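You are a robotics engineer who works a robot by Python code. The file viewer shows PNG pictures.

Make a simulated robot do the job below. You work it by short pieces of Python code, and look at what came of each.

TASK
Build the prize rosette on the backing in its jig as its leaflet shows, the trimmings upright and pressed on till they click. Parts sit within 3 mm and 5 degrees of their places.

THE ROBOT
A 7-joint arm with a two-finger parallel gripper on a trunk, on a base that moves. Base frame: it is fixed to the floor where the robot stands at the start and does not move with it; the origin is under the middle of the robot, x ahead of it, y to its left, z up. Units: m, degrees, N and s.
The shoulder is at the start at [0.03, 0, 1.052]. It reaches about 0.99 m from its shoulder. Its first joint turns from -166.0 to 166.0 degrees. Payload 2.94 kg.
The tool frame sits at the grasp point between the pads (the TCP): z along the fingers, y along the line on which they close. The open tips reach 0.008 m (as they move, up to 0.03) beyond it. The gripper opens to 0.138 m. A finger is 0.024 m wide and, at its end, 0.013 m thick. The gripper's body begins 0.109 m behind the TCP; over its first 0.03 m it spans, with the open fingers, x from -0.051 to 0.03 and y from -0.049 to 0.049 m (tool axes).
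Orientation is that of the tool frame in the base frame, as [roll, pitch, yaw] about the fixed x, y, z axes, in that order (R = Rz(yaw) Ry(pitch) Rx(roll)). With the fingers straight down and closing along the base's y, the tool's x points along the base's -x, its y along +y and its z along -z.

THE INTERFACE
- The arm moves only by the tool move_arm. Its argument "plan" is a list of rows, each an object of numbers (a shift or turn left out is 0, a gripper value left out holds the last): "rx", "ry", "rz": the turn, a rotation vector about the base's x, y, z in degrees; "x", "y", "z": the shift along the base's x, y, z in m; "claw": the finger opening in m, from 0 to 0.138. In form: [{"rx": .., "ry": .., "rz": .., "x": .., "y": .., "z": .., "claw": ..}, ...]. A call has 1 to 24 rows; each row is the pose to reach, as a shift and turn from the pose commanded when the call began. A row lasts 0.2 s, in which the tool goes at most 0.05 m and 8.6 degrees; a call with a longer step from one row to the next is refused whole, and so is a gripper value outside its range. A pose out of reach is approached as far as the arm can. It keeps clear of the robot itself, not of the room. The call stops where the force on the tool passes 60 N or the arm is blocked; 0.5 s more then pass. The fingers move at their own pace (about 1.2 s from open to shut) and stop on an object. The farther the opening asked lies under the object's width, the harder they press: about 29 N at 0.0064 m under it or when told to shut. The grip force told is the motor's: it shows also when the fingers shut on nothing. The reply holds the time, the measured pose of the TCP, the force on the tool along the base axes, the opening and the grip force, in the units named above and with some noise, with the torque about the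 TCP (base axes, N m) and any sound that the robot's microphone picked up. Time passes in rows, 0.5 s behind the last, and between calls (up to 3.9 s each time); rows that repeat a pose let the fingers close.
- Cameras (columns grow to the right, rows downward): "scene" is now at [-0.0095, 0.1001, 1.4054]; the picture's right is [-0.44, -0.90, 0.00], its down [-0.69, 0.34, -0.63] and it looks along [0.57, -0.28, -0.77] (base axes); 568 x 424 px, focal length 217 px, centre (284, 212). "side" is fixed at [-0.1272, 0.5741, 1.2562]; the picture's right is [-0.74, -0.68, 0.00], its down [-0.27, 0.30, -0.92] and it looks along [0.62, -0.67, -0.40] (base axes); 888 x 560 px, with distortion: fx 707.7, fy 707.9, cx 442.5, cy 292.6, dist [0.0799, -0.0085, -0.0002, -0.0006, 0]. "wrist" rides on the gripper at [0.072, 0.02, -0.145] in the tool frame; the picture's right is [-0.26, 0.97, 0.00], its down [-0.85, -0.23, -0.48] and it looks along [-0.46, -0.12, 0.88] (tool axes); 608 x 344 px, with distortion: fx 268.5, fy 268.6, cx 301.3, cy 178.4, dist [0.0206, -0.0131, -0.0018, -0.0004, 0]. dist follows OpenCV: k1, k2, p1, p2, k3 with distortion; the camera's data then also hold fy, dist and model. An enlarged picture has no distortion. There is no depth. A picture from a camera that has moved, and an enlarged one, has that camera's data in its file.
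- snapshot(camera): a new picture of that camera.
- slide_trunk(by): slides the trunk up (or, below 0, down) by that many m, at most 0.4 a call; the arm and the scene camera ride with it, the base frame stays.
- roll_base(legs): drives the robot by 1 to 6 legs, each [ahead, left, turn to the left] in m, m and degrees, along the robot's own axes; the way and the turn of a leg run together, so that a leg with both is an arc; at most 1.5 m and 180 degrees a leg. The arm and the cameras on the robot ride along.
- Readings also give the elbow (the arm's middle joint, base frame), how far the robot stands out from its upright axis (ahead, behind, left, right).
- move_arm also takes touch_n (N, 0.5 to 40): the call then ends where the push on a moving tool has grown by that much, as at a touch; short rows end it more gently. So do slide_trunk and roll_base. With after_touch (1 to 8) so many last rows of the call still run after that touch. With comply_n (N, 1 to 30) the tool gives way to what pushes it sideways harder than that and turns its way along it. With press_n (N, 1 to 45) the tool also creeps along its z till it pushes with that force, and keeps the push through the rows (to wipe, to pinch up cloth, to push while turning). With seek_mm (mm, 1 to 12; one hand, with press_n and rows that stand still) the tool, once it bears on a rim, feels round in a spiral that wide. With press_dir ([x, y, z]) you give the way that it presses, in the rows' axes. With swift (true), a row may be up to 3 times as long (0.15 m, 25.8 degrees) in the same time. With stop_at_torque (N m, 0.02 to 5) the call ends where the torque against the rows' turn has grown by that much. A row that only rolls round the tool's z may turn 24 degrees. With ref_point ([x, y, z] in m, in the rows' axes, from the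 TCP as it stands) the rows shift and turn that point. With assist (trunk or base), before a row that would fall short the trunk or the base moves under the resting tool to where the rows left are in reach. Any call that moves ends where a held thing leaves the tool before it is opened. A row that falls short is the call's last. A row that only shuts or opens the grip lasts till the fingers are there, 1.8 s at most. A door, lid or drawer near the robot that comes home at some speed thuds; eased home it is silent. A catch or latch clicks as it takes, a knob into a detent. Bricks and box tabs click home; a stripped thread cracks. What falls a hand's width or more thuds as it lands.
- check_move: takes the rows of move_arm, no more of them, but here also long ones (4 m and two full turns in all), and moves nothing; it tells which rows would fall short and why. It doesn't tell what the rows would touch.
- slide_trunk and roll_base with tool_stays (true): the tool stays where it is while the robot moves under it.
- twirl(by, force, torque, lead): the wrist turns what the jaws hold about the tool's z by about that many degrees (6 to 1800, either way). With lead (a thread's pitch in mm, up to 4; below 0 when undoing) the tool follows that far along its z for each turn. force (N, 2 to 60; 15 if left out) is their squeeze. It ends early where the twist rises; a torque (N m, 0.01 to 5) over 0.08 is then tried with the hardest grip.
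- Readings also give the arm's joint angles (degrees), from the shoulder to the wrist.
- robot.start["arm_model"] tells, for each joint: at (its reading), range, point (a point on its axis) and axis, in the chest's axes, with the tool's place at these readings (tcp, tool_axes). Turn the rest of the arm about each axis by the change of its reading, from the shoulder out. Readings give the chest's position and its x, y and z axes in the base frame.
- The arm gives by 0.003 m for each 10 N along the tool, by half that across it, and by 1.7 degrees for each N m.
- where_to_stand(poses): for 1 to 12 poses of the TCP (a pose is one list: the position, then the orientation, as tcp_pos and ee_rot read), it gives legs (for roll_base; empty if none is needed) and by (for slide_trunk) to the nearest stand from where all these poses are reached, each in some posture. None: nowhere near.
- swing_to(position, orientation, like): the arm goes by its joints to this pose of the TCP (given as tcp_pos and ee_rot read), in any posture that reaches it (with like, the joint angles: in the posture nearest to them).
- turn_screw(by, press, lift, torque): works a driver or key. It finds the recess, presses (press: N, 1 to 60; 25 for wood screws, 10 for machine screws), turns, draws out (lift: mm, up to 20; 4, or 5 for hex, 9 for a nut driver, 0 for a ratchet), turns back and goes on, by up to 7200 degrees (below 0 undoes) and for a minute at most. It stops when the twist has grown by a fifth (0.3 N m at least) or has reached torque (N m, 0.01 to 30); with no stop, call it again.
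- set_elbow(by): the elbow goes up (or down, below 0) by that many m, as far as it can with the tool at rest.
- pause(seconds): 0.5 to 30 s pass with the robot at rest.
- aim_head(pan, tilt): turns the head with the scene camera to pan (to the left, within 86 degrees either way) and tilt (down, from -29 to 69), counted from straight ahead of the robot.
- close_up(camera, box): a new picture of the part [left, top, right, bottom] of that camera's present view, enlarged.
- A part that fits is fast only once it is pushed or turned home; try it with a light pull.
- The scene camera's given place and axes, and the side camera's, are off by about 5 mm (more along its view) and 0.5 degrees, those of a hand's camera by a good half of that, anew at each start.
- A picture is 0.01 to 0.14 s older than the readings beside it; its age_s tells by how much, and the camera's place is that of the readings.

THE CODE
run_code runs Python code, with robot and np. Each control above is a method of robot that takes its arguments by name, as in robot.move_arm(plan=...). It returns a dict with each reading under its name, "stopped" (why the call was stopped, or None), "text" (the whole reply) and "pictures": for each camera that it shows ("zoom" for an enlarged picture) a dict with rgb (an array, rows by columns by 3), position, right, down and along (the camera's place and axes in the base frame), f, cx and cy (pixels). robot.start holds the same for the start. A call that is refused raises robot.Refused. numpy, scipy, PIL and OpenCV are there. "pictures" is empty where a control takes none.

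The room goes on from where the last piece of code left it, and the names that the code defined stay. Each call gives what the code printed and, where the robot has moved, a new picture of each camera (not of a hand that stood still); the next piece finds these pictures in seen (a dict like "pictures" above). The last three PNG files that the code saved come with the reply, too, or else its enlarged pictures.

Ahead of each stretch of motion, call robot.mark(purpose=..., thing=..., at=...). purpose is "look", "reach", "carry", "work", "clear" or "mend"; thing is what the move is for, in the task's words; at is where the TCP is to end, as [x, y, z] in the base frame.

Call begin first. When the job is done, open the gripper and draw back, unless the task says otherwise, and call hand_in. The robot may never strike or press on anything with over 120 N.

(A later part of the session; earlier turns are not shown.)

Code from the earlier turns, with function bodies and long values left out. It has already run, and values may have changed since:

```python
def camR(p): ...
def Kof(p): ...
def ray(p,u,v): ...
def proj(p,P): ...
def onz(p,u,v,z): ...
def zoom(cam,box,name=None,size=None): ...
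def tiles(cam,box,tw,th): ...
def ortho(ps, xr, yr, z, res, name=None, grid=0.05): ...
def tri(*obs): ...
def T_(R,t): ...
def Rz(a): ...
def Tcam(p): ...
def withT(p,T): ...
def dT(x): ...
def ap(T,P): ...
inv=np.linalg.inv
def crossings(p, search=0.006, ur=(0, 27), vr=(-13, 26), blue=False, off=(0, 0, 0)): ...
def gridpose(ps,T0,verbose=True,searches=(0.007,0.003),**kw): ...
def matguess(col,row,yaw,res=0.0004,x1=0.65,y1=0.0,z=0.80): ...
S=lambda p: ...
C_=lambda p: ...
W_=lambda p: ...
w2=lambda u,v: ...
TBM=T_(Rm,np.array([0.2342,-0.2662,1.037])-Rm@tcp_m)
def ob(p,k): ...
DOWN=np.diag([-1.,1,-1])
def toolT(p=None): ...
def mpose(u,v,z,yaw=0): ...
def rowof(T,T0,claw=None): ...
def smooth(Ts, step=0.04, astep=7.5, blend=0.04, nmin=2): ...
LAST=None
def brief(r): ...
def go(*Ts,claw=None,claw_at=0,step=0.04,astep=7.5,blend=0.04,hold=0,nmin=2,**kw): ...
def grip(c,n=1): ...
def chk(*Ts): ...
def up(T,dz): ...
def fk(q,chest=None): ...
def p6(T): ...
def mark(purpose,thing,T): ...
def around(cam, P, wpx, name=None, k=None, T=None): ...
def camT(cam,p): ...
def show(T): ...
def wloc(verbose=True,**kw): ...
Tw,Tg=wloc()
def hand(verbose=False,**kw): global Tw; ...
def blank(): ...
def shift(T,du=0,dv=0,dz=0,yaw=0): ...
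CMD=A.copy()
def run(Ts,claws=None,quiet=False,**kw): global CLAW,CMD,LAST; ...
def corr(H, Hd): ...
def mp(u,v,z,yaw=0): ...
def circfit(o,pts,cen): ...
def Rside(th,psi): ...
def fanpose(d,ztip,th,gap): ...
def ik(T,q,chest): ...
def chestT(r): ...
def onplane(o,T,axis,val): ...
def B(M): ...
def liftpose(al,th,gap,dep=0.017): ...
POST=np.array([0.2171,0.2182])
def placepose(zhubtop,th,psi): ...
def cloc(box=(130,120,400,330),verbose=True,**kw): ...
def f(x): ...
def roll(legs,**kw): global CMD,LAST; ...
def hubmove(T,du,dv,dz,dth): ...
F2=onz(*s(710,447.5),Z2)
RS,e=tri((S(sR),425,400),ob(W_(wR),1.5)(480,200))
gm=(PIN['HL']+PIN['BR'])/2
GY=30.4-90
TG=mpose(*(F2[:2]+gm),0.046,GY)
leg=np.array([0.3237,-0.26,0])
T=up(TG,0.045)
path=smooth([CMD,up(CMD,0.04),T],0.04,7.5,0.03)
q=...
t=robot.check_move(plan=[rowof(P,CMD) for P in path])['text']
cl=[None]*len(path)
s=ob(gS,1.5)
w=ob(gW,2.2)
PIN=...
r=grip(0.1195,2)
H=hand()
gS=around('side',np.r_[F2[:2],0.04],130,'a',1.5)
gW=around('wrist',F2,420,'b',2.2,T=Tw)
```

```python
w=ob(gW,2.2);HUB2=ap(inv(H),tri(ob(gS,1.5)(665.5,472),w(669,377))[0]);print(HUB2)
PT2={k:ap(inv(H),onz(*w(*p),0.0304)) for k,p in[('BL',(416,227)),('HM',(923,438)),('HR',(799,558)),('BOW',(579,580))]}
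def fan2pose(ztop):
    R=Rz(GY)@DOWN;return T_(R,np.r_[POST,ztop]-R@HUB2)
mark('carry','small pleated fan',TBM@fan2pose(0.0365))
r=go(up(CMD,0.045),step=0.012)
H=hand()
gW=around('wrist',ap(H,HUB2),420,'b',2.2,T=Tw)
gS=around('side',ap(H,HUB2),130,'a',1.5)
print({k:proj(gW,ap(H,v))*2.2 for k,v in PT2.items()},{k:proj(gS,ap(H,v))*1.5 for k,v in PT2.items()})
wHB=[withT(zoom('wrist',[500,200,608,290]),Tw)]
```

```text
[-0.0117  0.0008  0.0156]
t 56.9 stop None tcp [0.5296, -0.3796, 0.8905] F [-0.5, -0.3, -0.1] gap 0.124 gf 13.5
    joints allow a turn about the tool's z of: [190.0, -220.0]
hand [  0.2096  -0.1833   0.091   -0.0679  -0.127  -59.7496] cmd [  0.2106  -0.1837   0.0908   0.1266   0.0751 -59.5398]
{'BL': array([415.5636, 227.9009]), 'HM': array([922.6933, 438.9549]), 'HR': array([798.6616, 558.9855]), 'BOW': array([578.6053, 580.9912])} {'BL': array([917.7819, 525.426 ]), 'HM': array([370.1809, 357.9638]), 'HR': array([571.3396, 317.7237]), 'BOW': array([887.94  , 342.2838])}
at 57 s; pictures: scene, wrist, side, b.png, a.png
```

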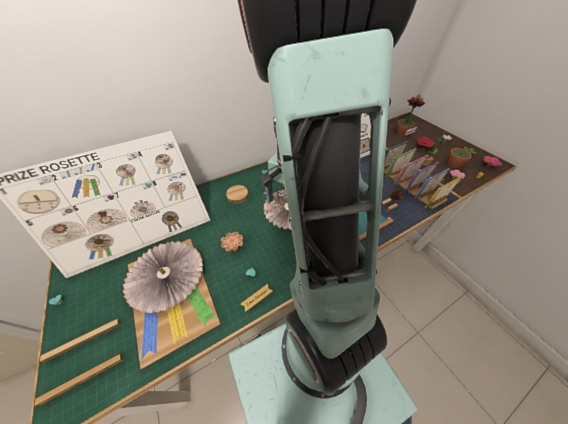

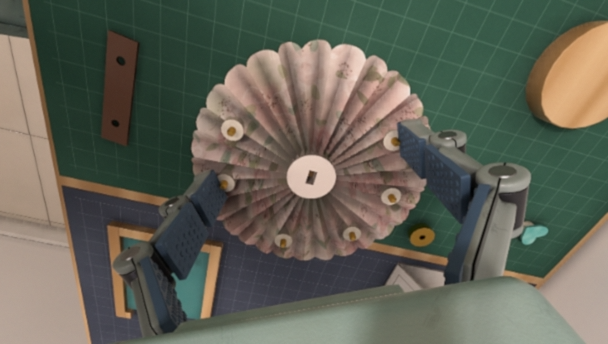

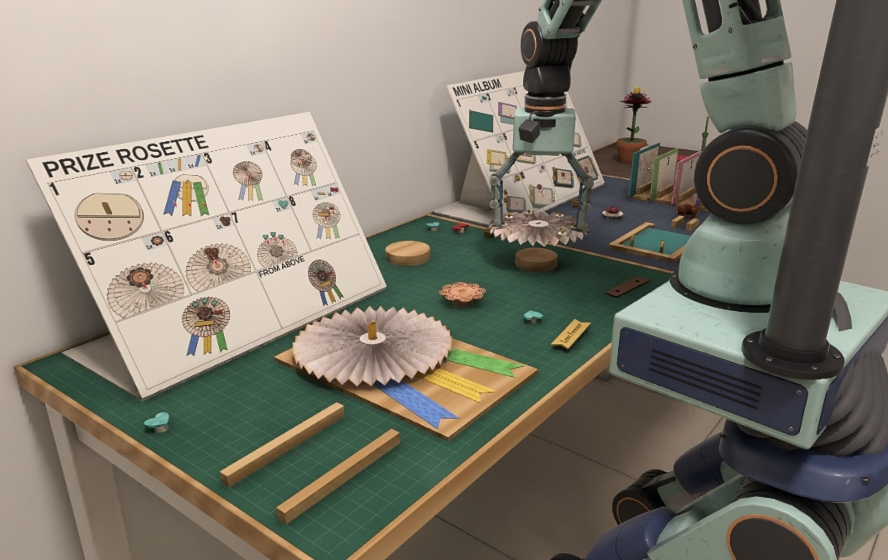

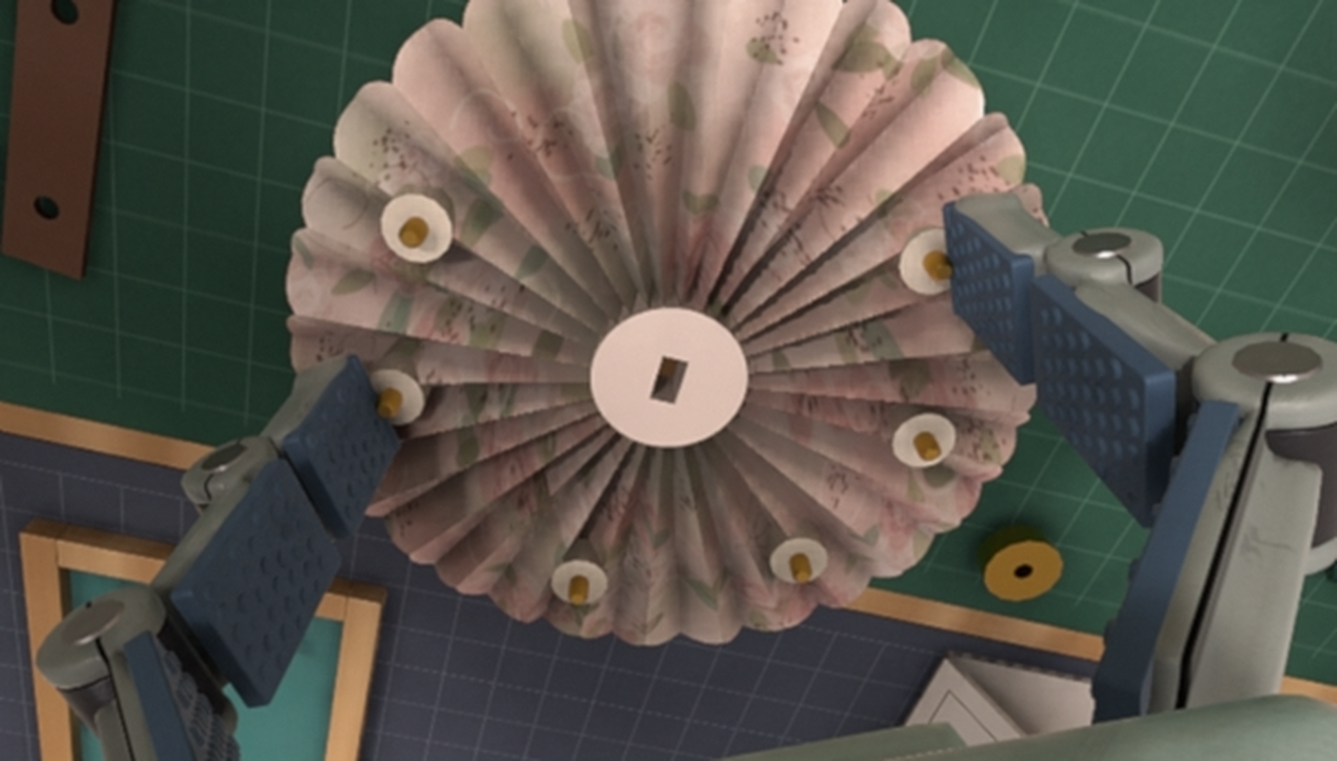

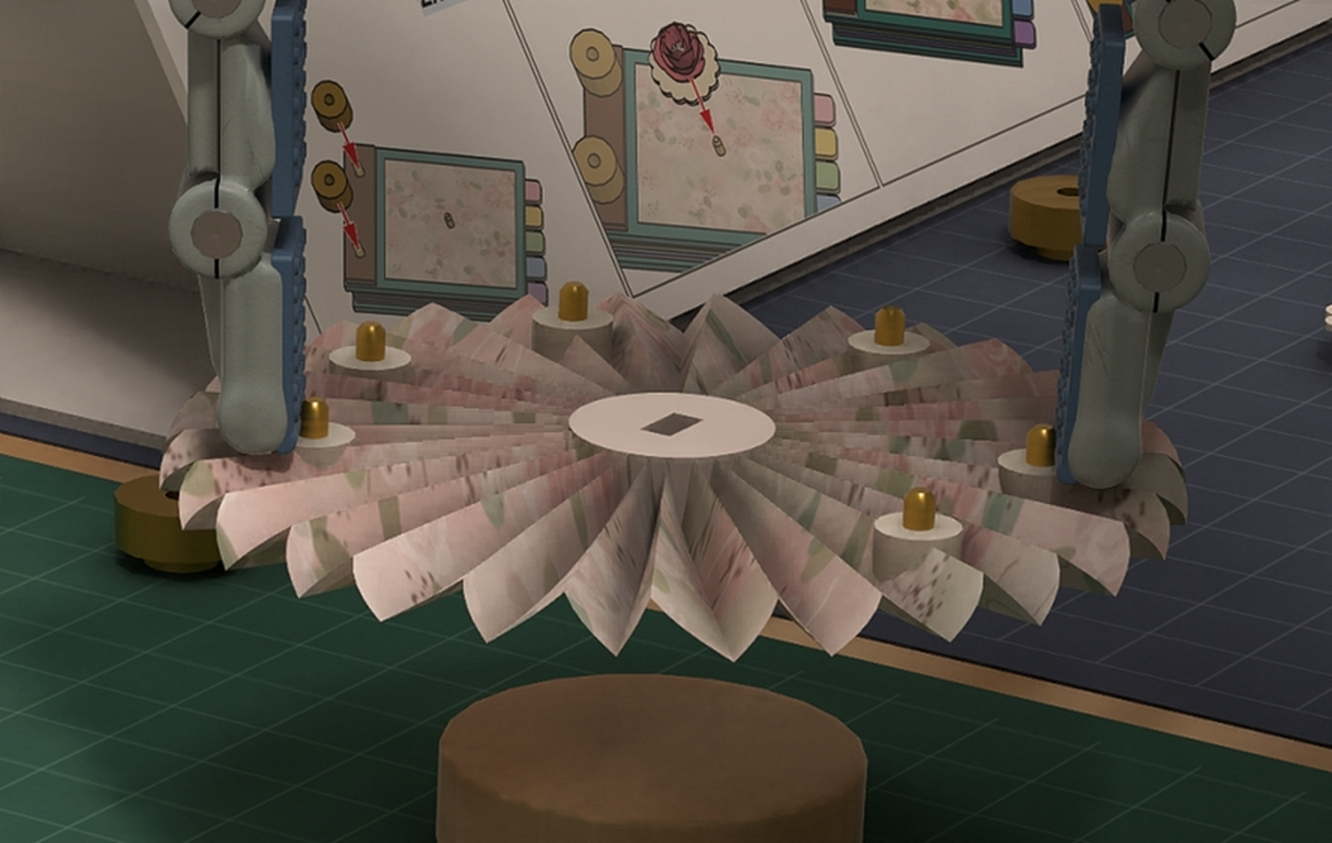

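```python
T=corr(H,fan2pose(0.063))
r=go(up(T,0.018),T,step=0.03,blend=0.01)
H=hand(True)
gW=around('wrist',ap(H,HUB2),330,'b',2.2,T=Tw)
gS=around('side',ap(H,HUB2),160,'a',1.5)
print(ap(H,HUB2),proj(gW,ap(H,HUB2))*2.2,proj(gS,ap(H,HUB2))*1.5)
print({k:(ap(H,v)-ap(H,HUB2)) for k,v in PT2.items()})
```

```text
t 60.8 stop None tcp [0.502, 0.0312, 0.8789] F [0.2, -0.1, 0.4] gap 0.124 gf 13.8
    joints allow a turn about the tool's z of: [130.0, -320.0]
n 95 med res mm 0.04 d [ 0.01 -0.06  0.04] [0.8 1.  0.9]
n 97 med res mm 0.034 d [ 0.   -0.01  0.  ] [0.1 0.  0. ]
hand [  0.2108   0.228    0.0786   0.2102   0.2638 -59.3609] cmd [  0.2115   0.2276   0.0784   0.1944   0.2022 -59.3902]
[0.2174 0.2184 0.0629] [668.5447 378.2461] [665.9896 421.101 ]
{'BL': array([-0.058 ,  0.0192,  0.0001]), 'HM': array([ 0.0599,  0.0002, -0.0003]), 'HR': array([ 0.0451, -0.04  , -0.0006]), 'BOW': array([-0.0054, -0.0613, -0.0006])}
at 61 s; pictures: scene, wrist, side, b.png, a.png
```

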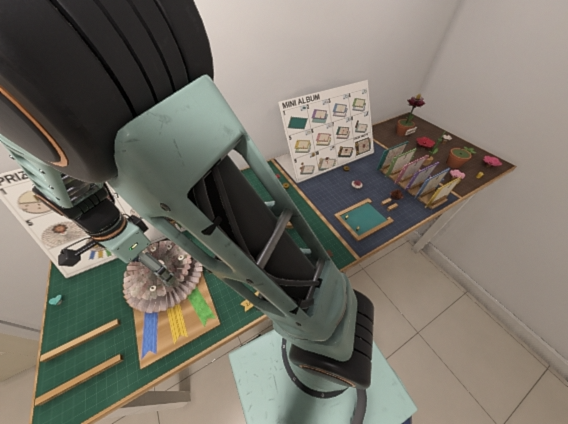

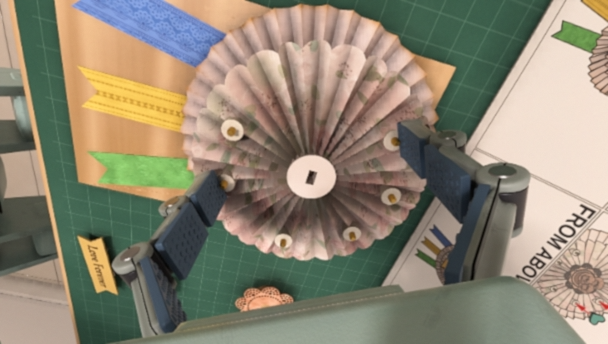

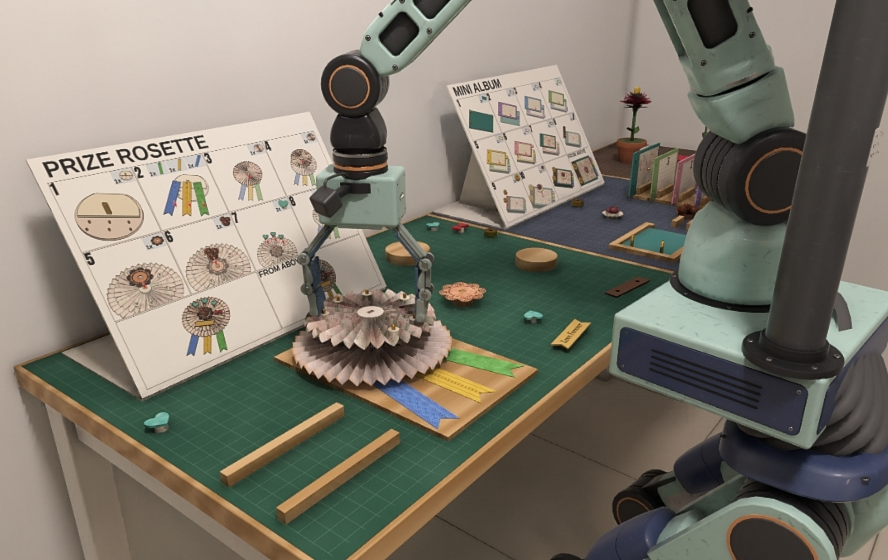

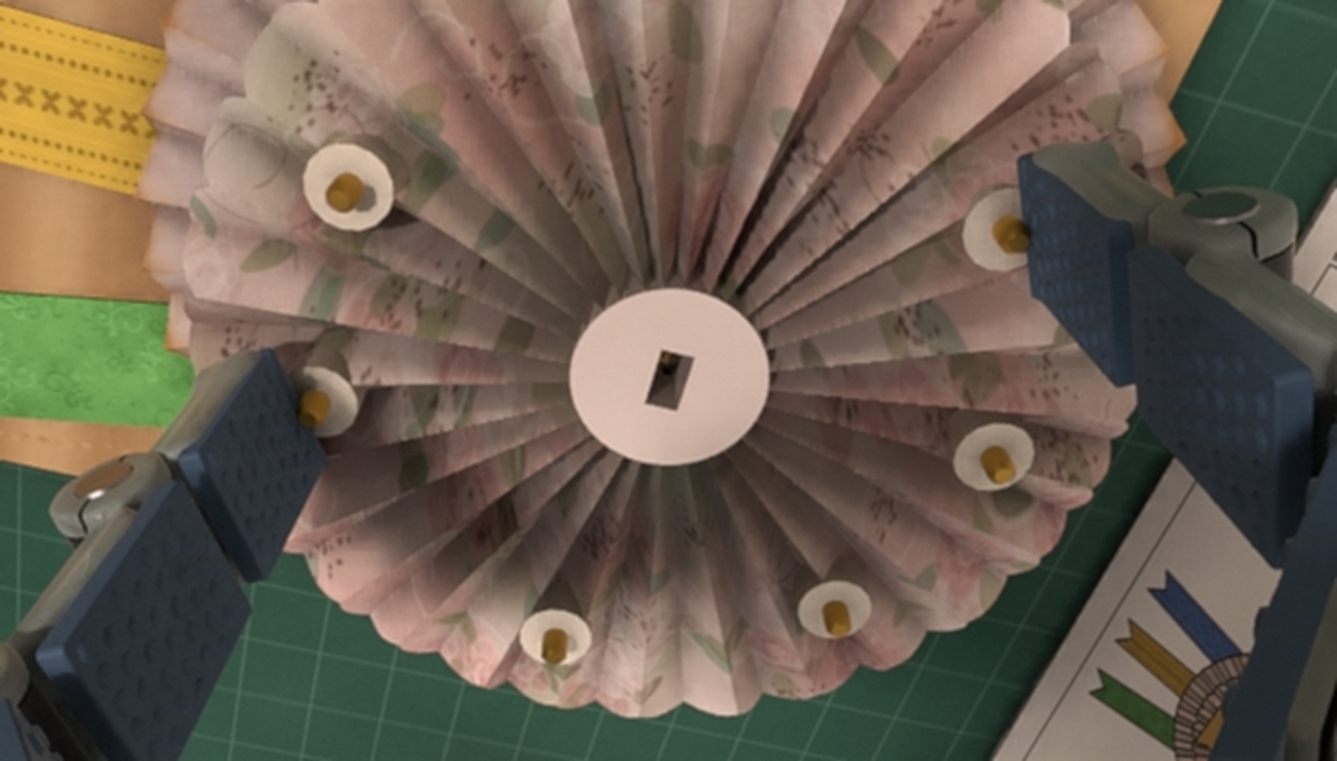

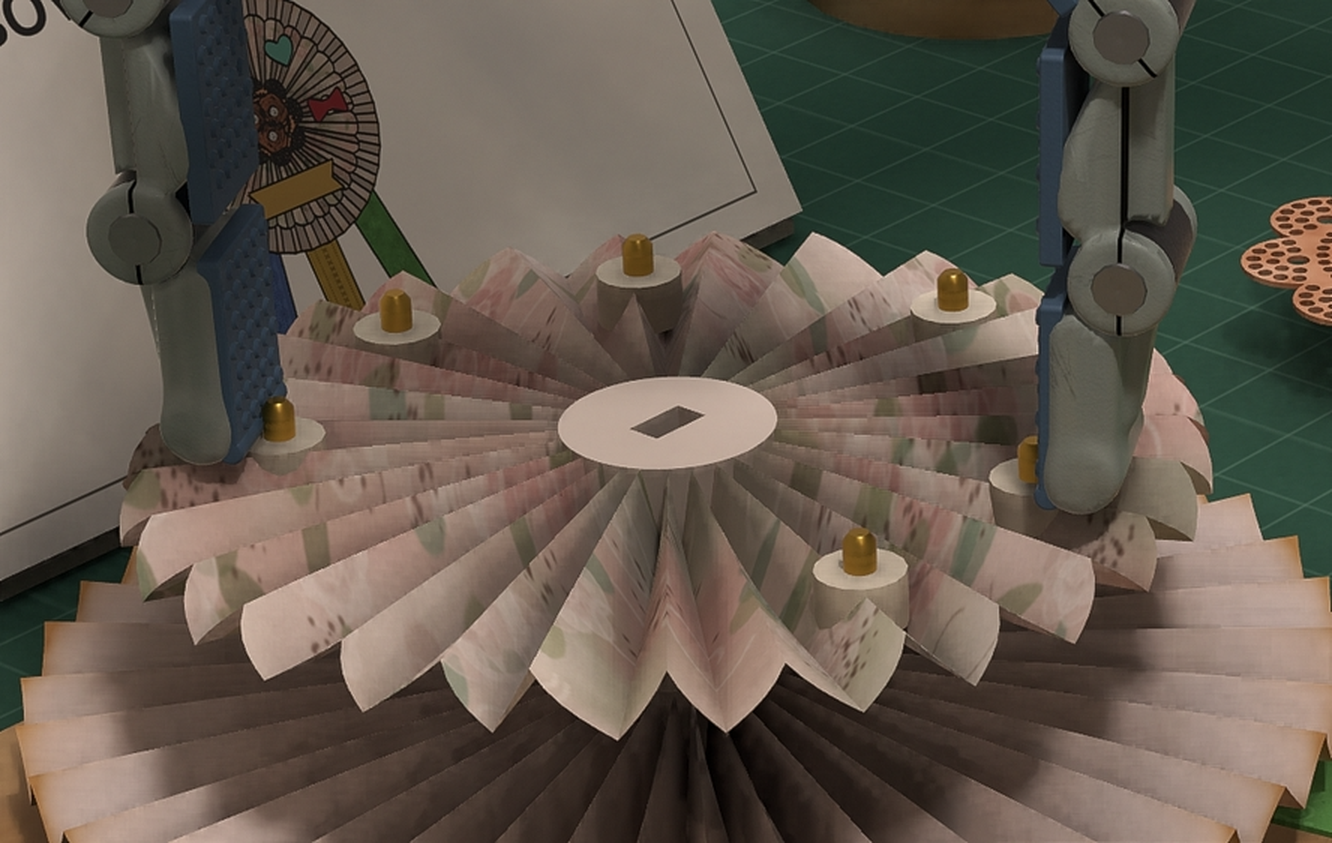

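```python
A=corr(H,fan2pose(0.061))
r=go(A,up(A,-0.0258),step=0.003,blend=0.001,touch_n=3)
H=hand()
print(ap(H,HUB2))
gS=around('side',ap(H,HUB2),160,'a',1.5)
Tc=cloc((30,180,400,424))
cR=around('scene',RS+[0,0,0.02],40,'b',2,T=Tc)
cR2=around('scene',RS+[0,0,0.02],120,'c',2,T=Tc)
```

```text
t 63.8 stop stopped in row 12: the force on the tool changed by as much as was asked; the commanded pose now lies on the row's line, as far along as the tool got tcp [0.5021, 0.0311, 0.853] F [1.1, 0.8, 0.3] gap 0.124 gf 13.7
    joints allow a turn about the tool's z of: [130.0, -320.0]
    stopped in row 12: the force on the tool changed by as much as was asked; the commanded pose now lies on the row's line, as far along as the tool got
hand [  0.2106   0.2277   0.0527  -0.0551  -0.0689 -59.7387] cmd [  0.2112   0.2274   0.0543  -0.0159  -0.0617 -59.6291]
[0.2172 0.2179 0.0371]
n 185 med res mm 0.098 d [-0.01 -0.01  0.  ] [ 0.1 -0.   0.2]
n 188 med res mm 0.093 d [-0. -0.  0.] [ 0. -0.  0.]
at 64 s; pictures: scene, wrist, side, a.png, b.png, c.png
```

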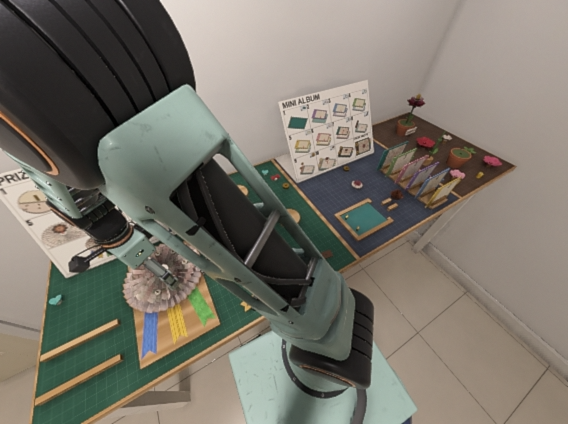

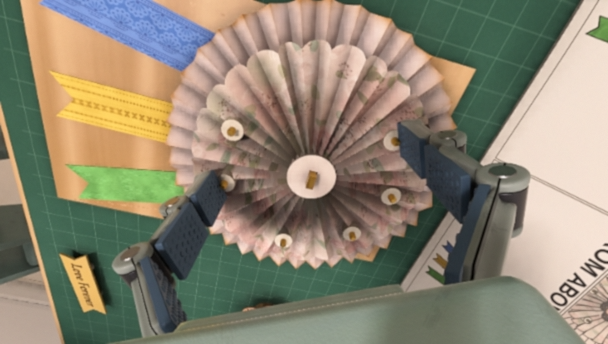

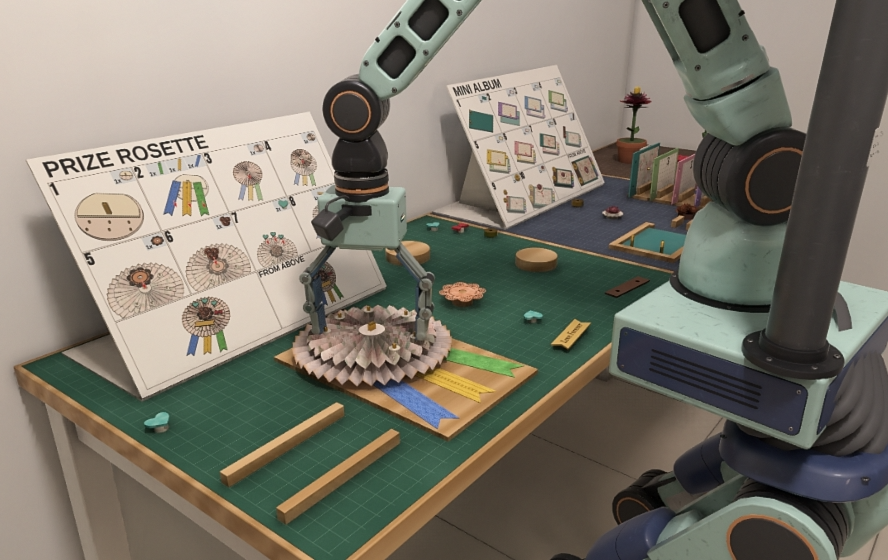

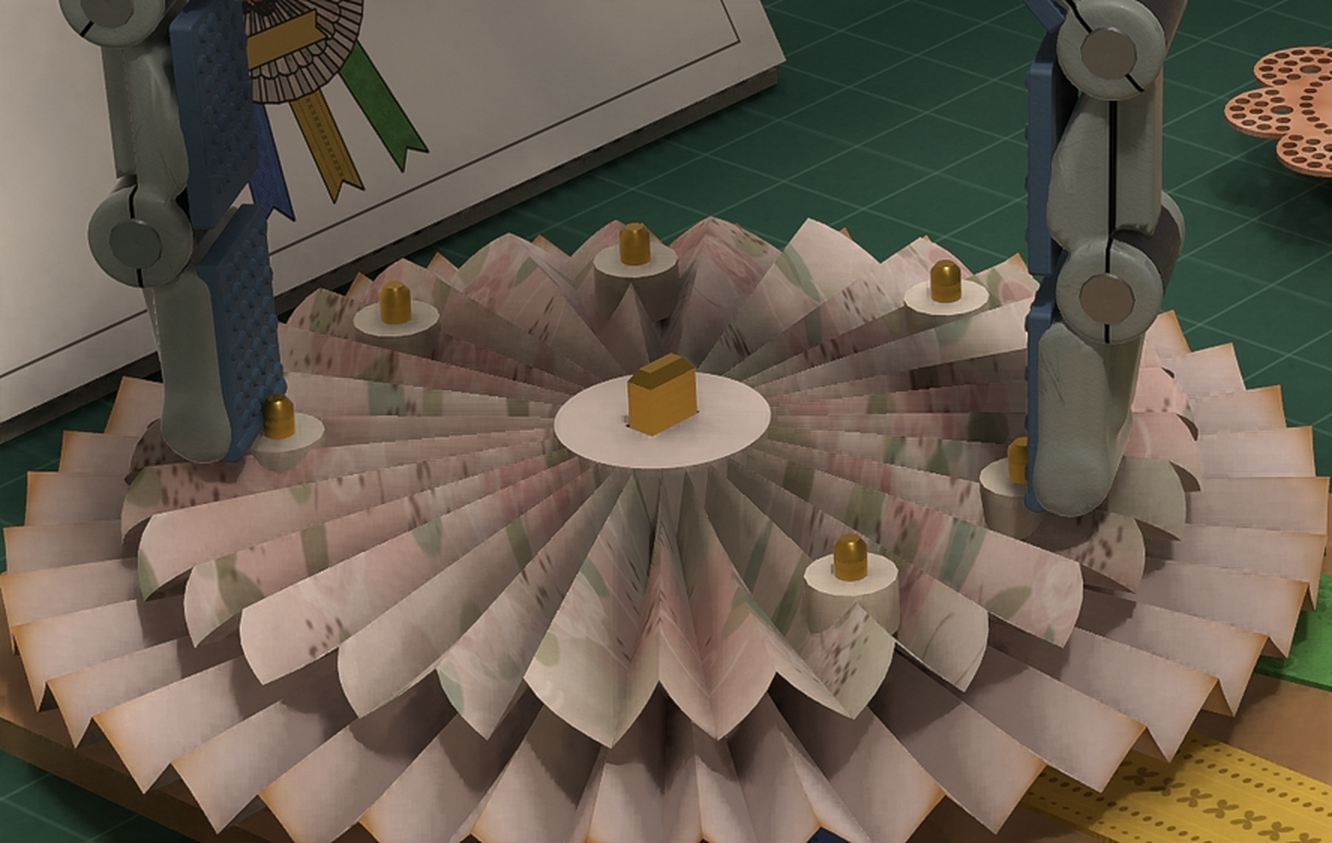

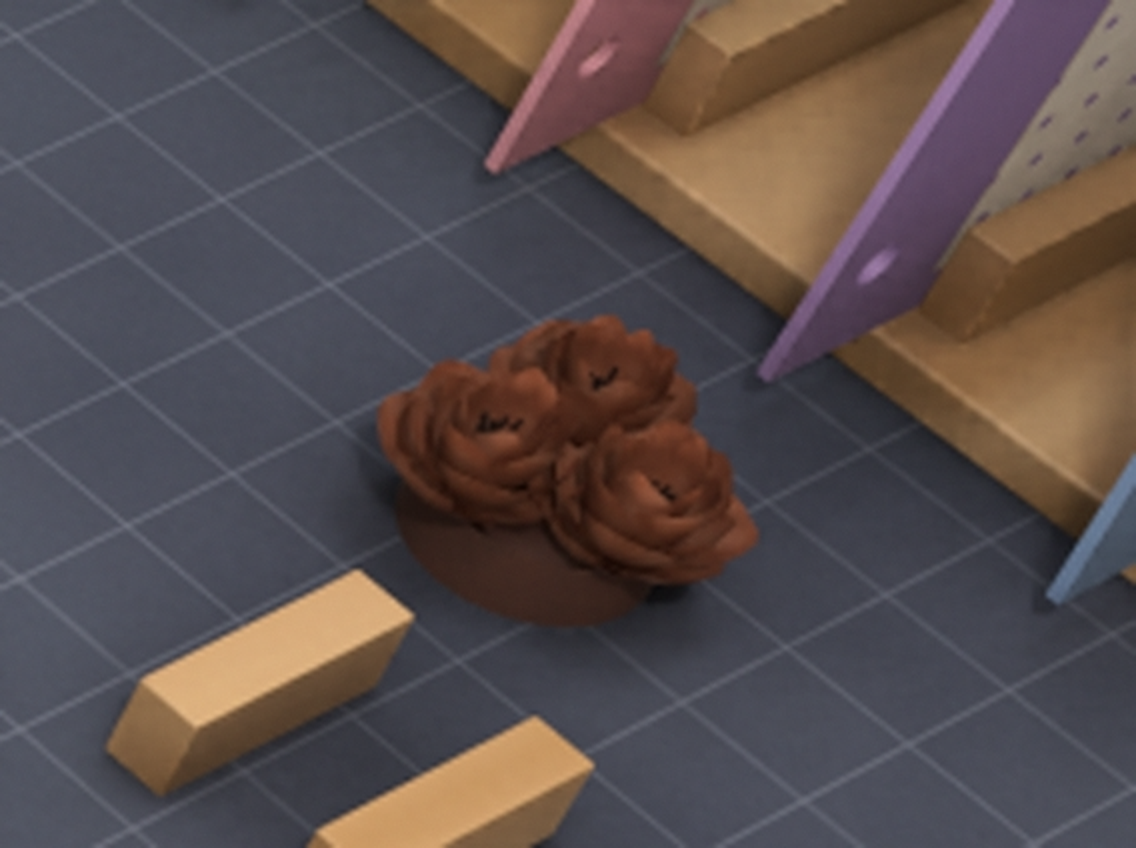

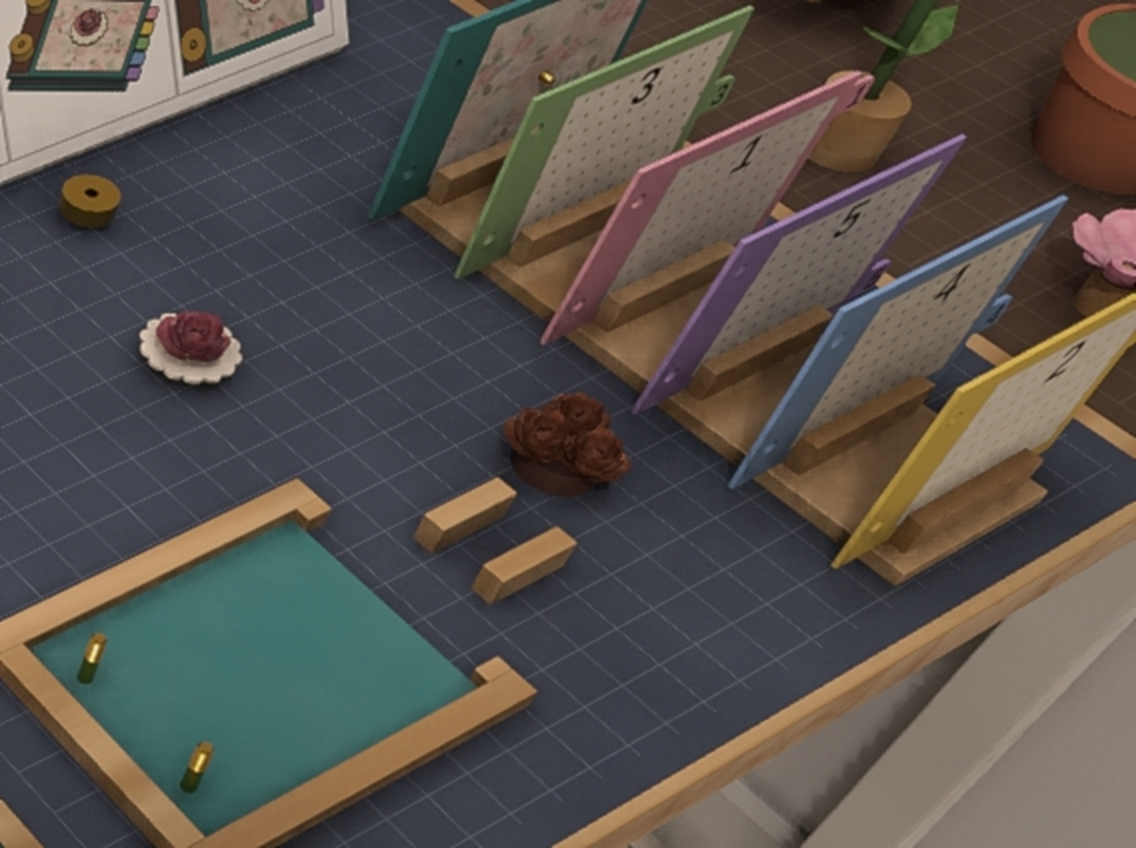

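```python
CMD[2,3]-=0.0016
mark('clear','small pleated fan',up(CMD,0.045))
r=grip(0.132)
T=corr(H,mp(0.2219,0.0133,0.0432,-67.5))
mark('reach','doily',T)
r=go(up(CMD,0.05),up(T,0.055),up(T,0.008),claw=0.080,claw_at=0.3,step=0.035,blend=0.025)
H=hand()
r=go(corr(H,mp(0.2219,0.0133,0.043,-67.5)),step=0.008)
r=grip(0.0645,2)
H=hand()
gS=around('side',[0.2219,0.0133,0.025],110,'a',1.3)
gW=around('wrist',[0.2219,0.0133,0.019],240,'b',2,T=Tw)
```

```text
t 64.3 stop None tcp [0.5021, 0.0311, 0.853] F [-0.3, 0.6, 0.1] gap 0.1314 gf 0.1
    mean force: [0.02, -0.11, -0.11]
    joints allow a turn about the tool's z of: [130.0, -320.0]
t 66.9 stop None tcp [0.5278, -0.1827, 0.8506] F [-0.4, 0.8, 0.7] gap 0.0806 gf 0.0
    joints allow a turn about the tool's z of: [150.0, -300.0]
hand [  0.221    0.0131   0.0512  -0.2122   0.1869 -67.2891] cmd [  0.2226   0.0131   0.0512   0.0402   0.0046 -67.3905]
t 67.8 stop None tcp [0.5301, -0.1819, 0.8424] F [-0.5, -0.8, -0.1] gap 0.0806 gf 0.1
    joints allow a turn about the tool's z of: [150.0, -300.0]
t 68.8 stop None tcp [0.53, -0.1817, 0.8424] F [0.3, -0.5, 0.9] gap 0.064 gf 0.1
    mean force: [0.17, -0.12, 0.05]
    joints allow a turn about the tool's z of: [150.0, -300.0]
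hand [  0.2234   0.0135   0.0425   0.1047  -0.3652 -67.7335] cmd [  0.2235   0.0133   0.0429   0.2523  -0.1827 -67.6011]
at 69 s; pictures: scene, wrist, side, a.png, b.png
```

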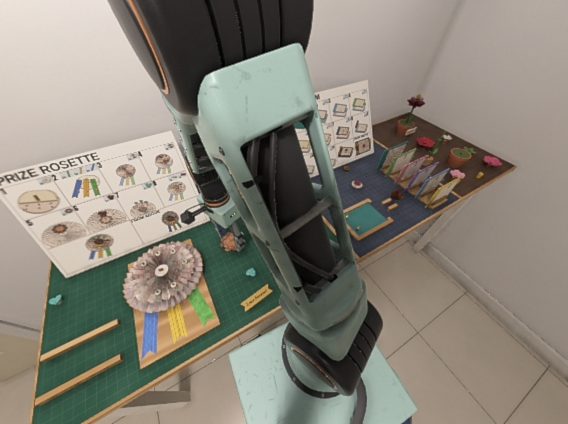

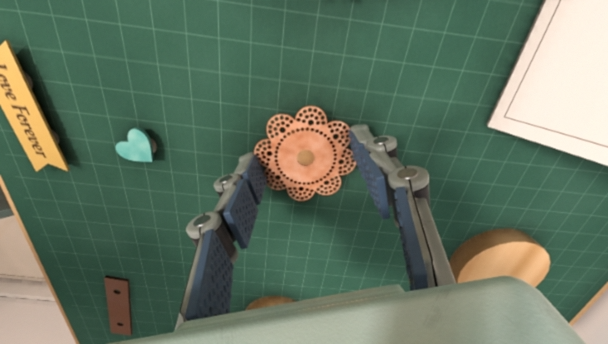

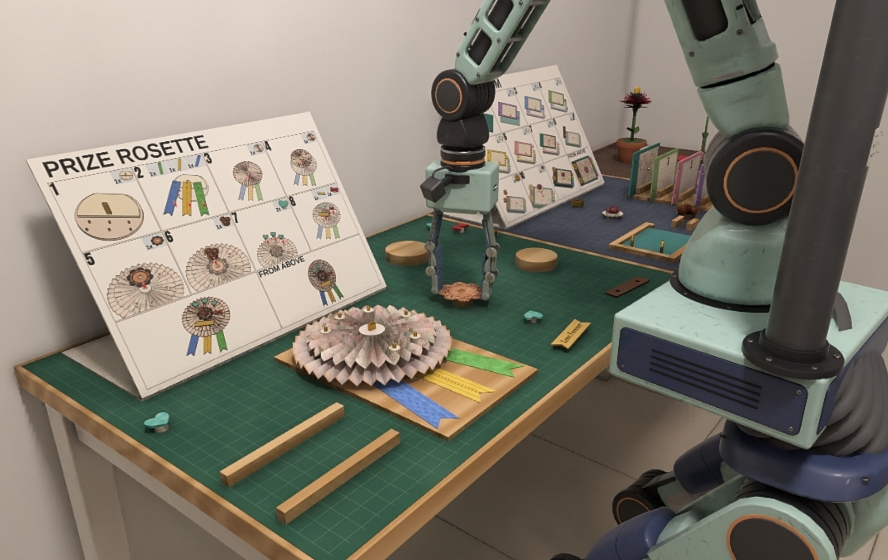

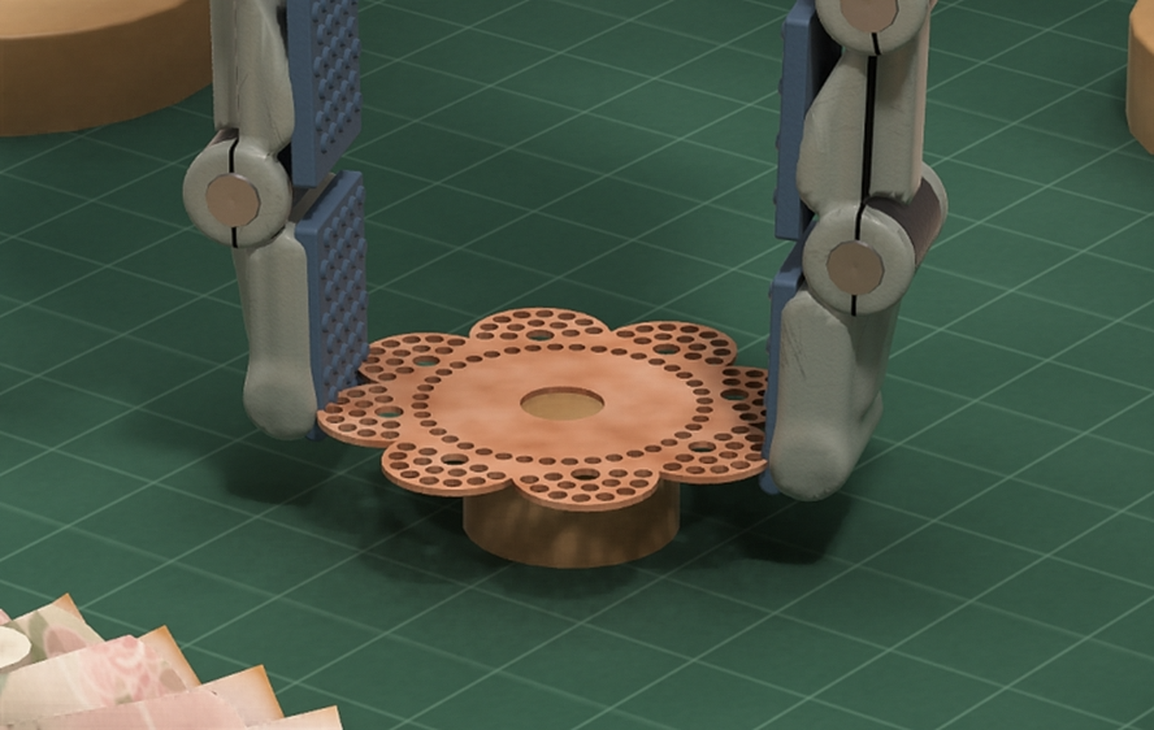

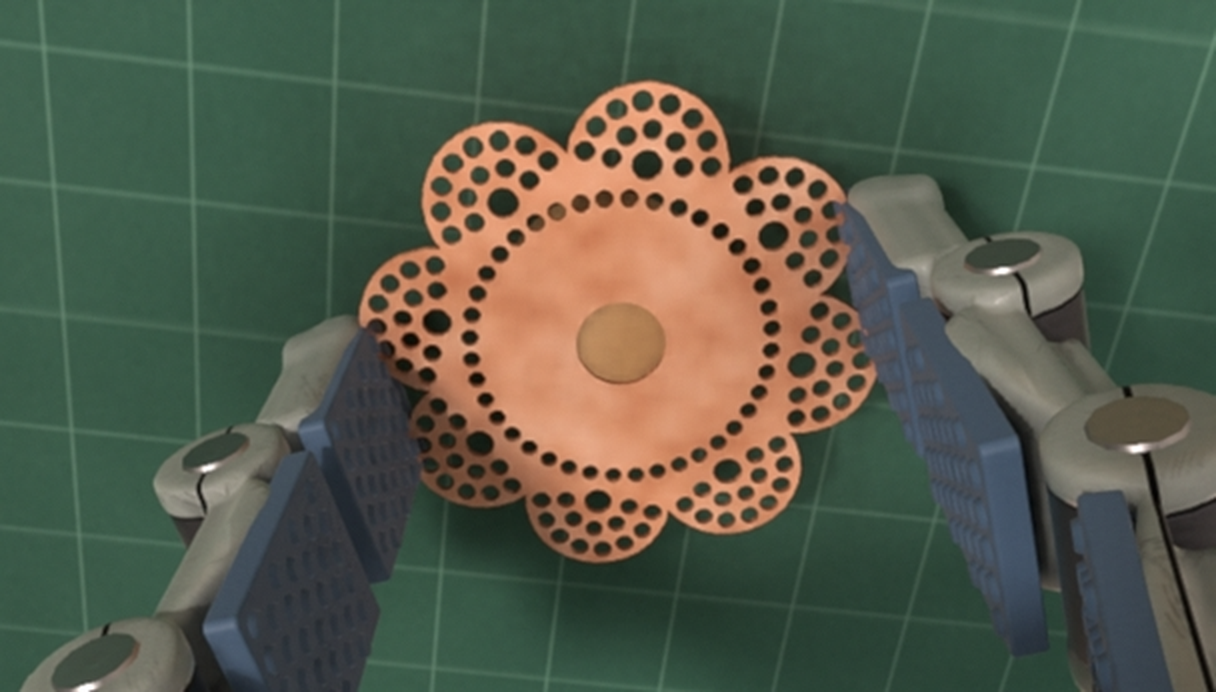

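```python
r=grip(0.058,1)
H=hand()
gS=around('side',[0.2219,0.0133,0.025],110,'a',1.3)
gW=around('wrist',[0.2219,0.0133,0.019],240,'b',2,T=Tw)
wHn=around('wrist',[0.092,0.01,0.01],100,T=Tw);wBn=withT(zoom('wrist',[0,30,120,185]),Tw)
```

```text
t 69.6 stop None tcp [0.53, -0.1817, 0.8425] F [0.3, 0.3, 0.3] gap 0.064 gf 25.9
    mean force: [0.27, 0.09, 0.02]
    joints allow a turn about the tool's z of: [150.0, -300.0]
hand [  0.2234   0.0135   0.0427   0.1098  -0.3675 -67.7358] cmd [  0.2235   0.0133   0.0429   0.2523  -0.1827 -67.6011]
at 70 s; pictures: scene, wrist, side, a.png, b.png
```

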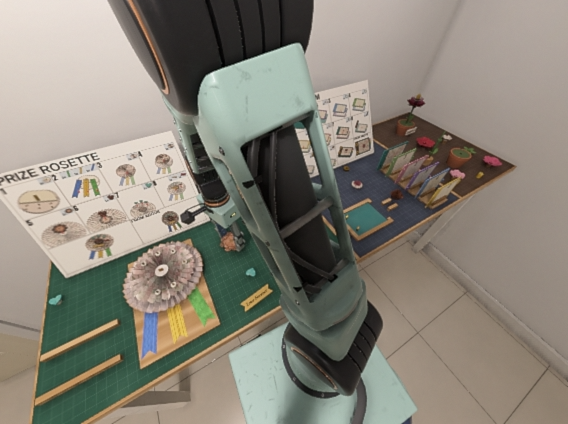

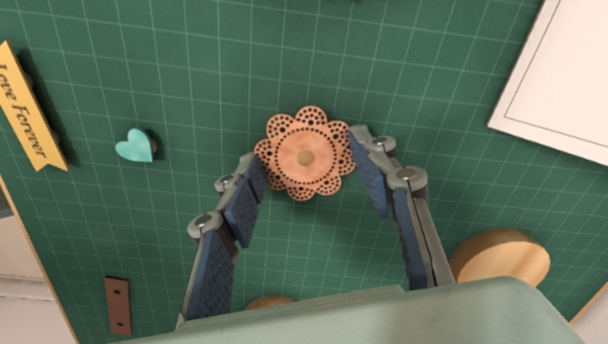

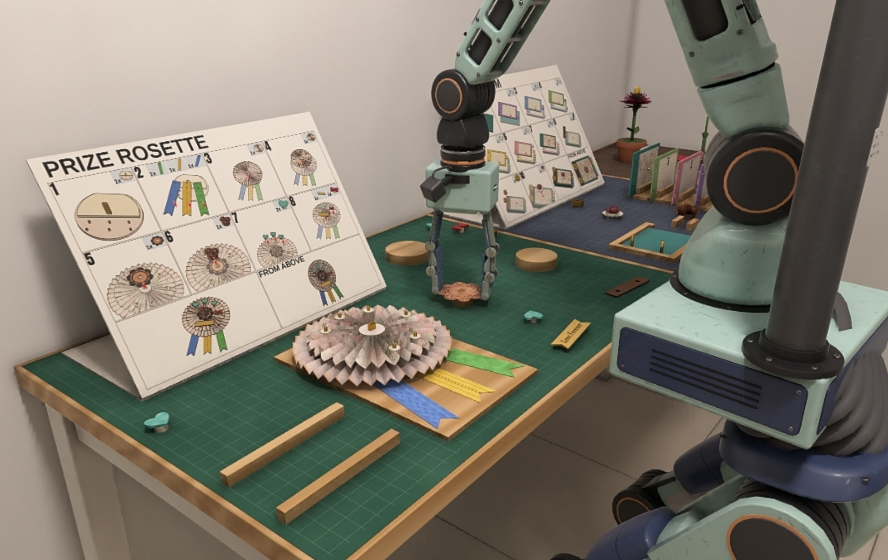

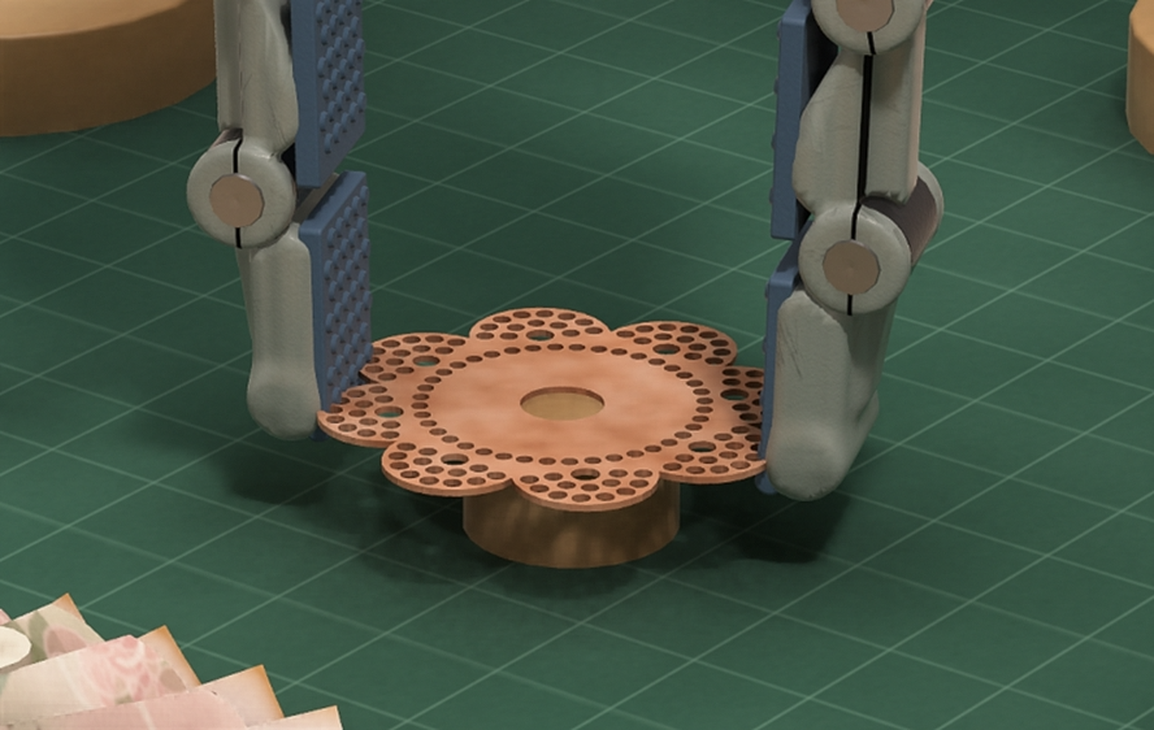

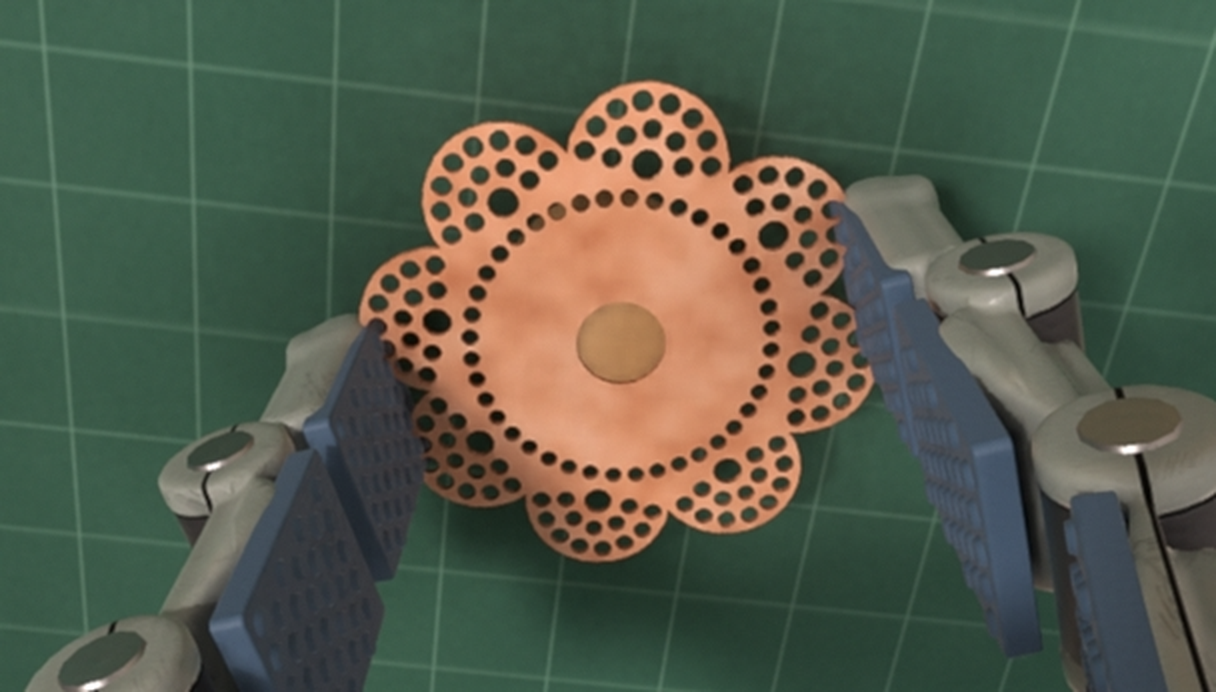

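```python
w=ob(gW,2);X,e=tri(ob(gS,1.3)(562,403.5),w(621,342.5));print(X,e)
HD=ap(inv(H),X);print(HD)
an=[np.degrees(np.arctan2(*(onz(*w(*p),X[2])-X)[1::-1])) for p in[(647,163),(773,235),(802,364),(727,469),(598,500),(480,441),(437,321),(503,202)]]
dy=np.mean([(a+22.5)%45-22.5 for a in an]);print(np.round(an,1),dy)
def held(P,tgt,yaw):
    R=Rz(yaw)@DOWN;return T_(R,np.array(tgt)-R@P)
YD=-67.73-dy
T=corr(H,held(HD,[*POST,0.052],YD));T=shift(T,0.0005)
mark('carry','doily',up(T,-0.01))
r=go(up(CMD,0.055),up(T,0.022),T,step=0.03,blend=0.02)
H=hand()
gW=around('wrist',ap(H,HD),200,'b',2,T=Tw)
gS=around('side',ap(H,HD),130,'a',1.3)
print(ap(H,HD),proj(gW,ap(H,HD))*2,proj(gS,ap(H,HD))*1.3)
```

```text
[0.2234 0.0138 0.019 ] [0.1, 0.1]
[ 0.0004 -0.      0.0236]
[  89.7   44.8   -0.4  -45.2  -90.2 -135.6  179.5  134.6] -0.3626734265764022
t 72.4 stop None tcp [0.5098, 0.0217, 0.8743] F [0.0, -0.1, -0.5] gap 0.064 gf 26.2
    joints allow a turn about the tool's z of: [120.0, -320.0]
hand [  0.2177   0.2173   0.0752   0.0803   0.0107 -67.3092] cmd [  0.2179   0.2176   0.0759   0.1423   0.1852 -67.233 ]
[0.2175 0.2177 0.0515] [604.8216 345.0053] [575.7036 366.1668]
at 72 s; pictures: scene, wrist, side, b.png, a.png
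```

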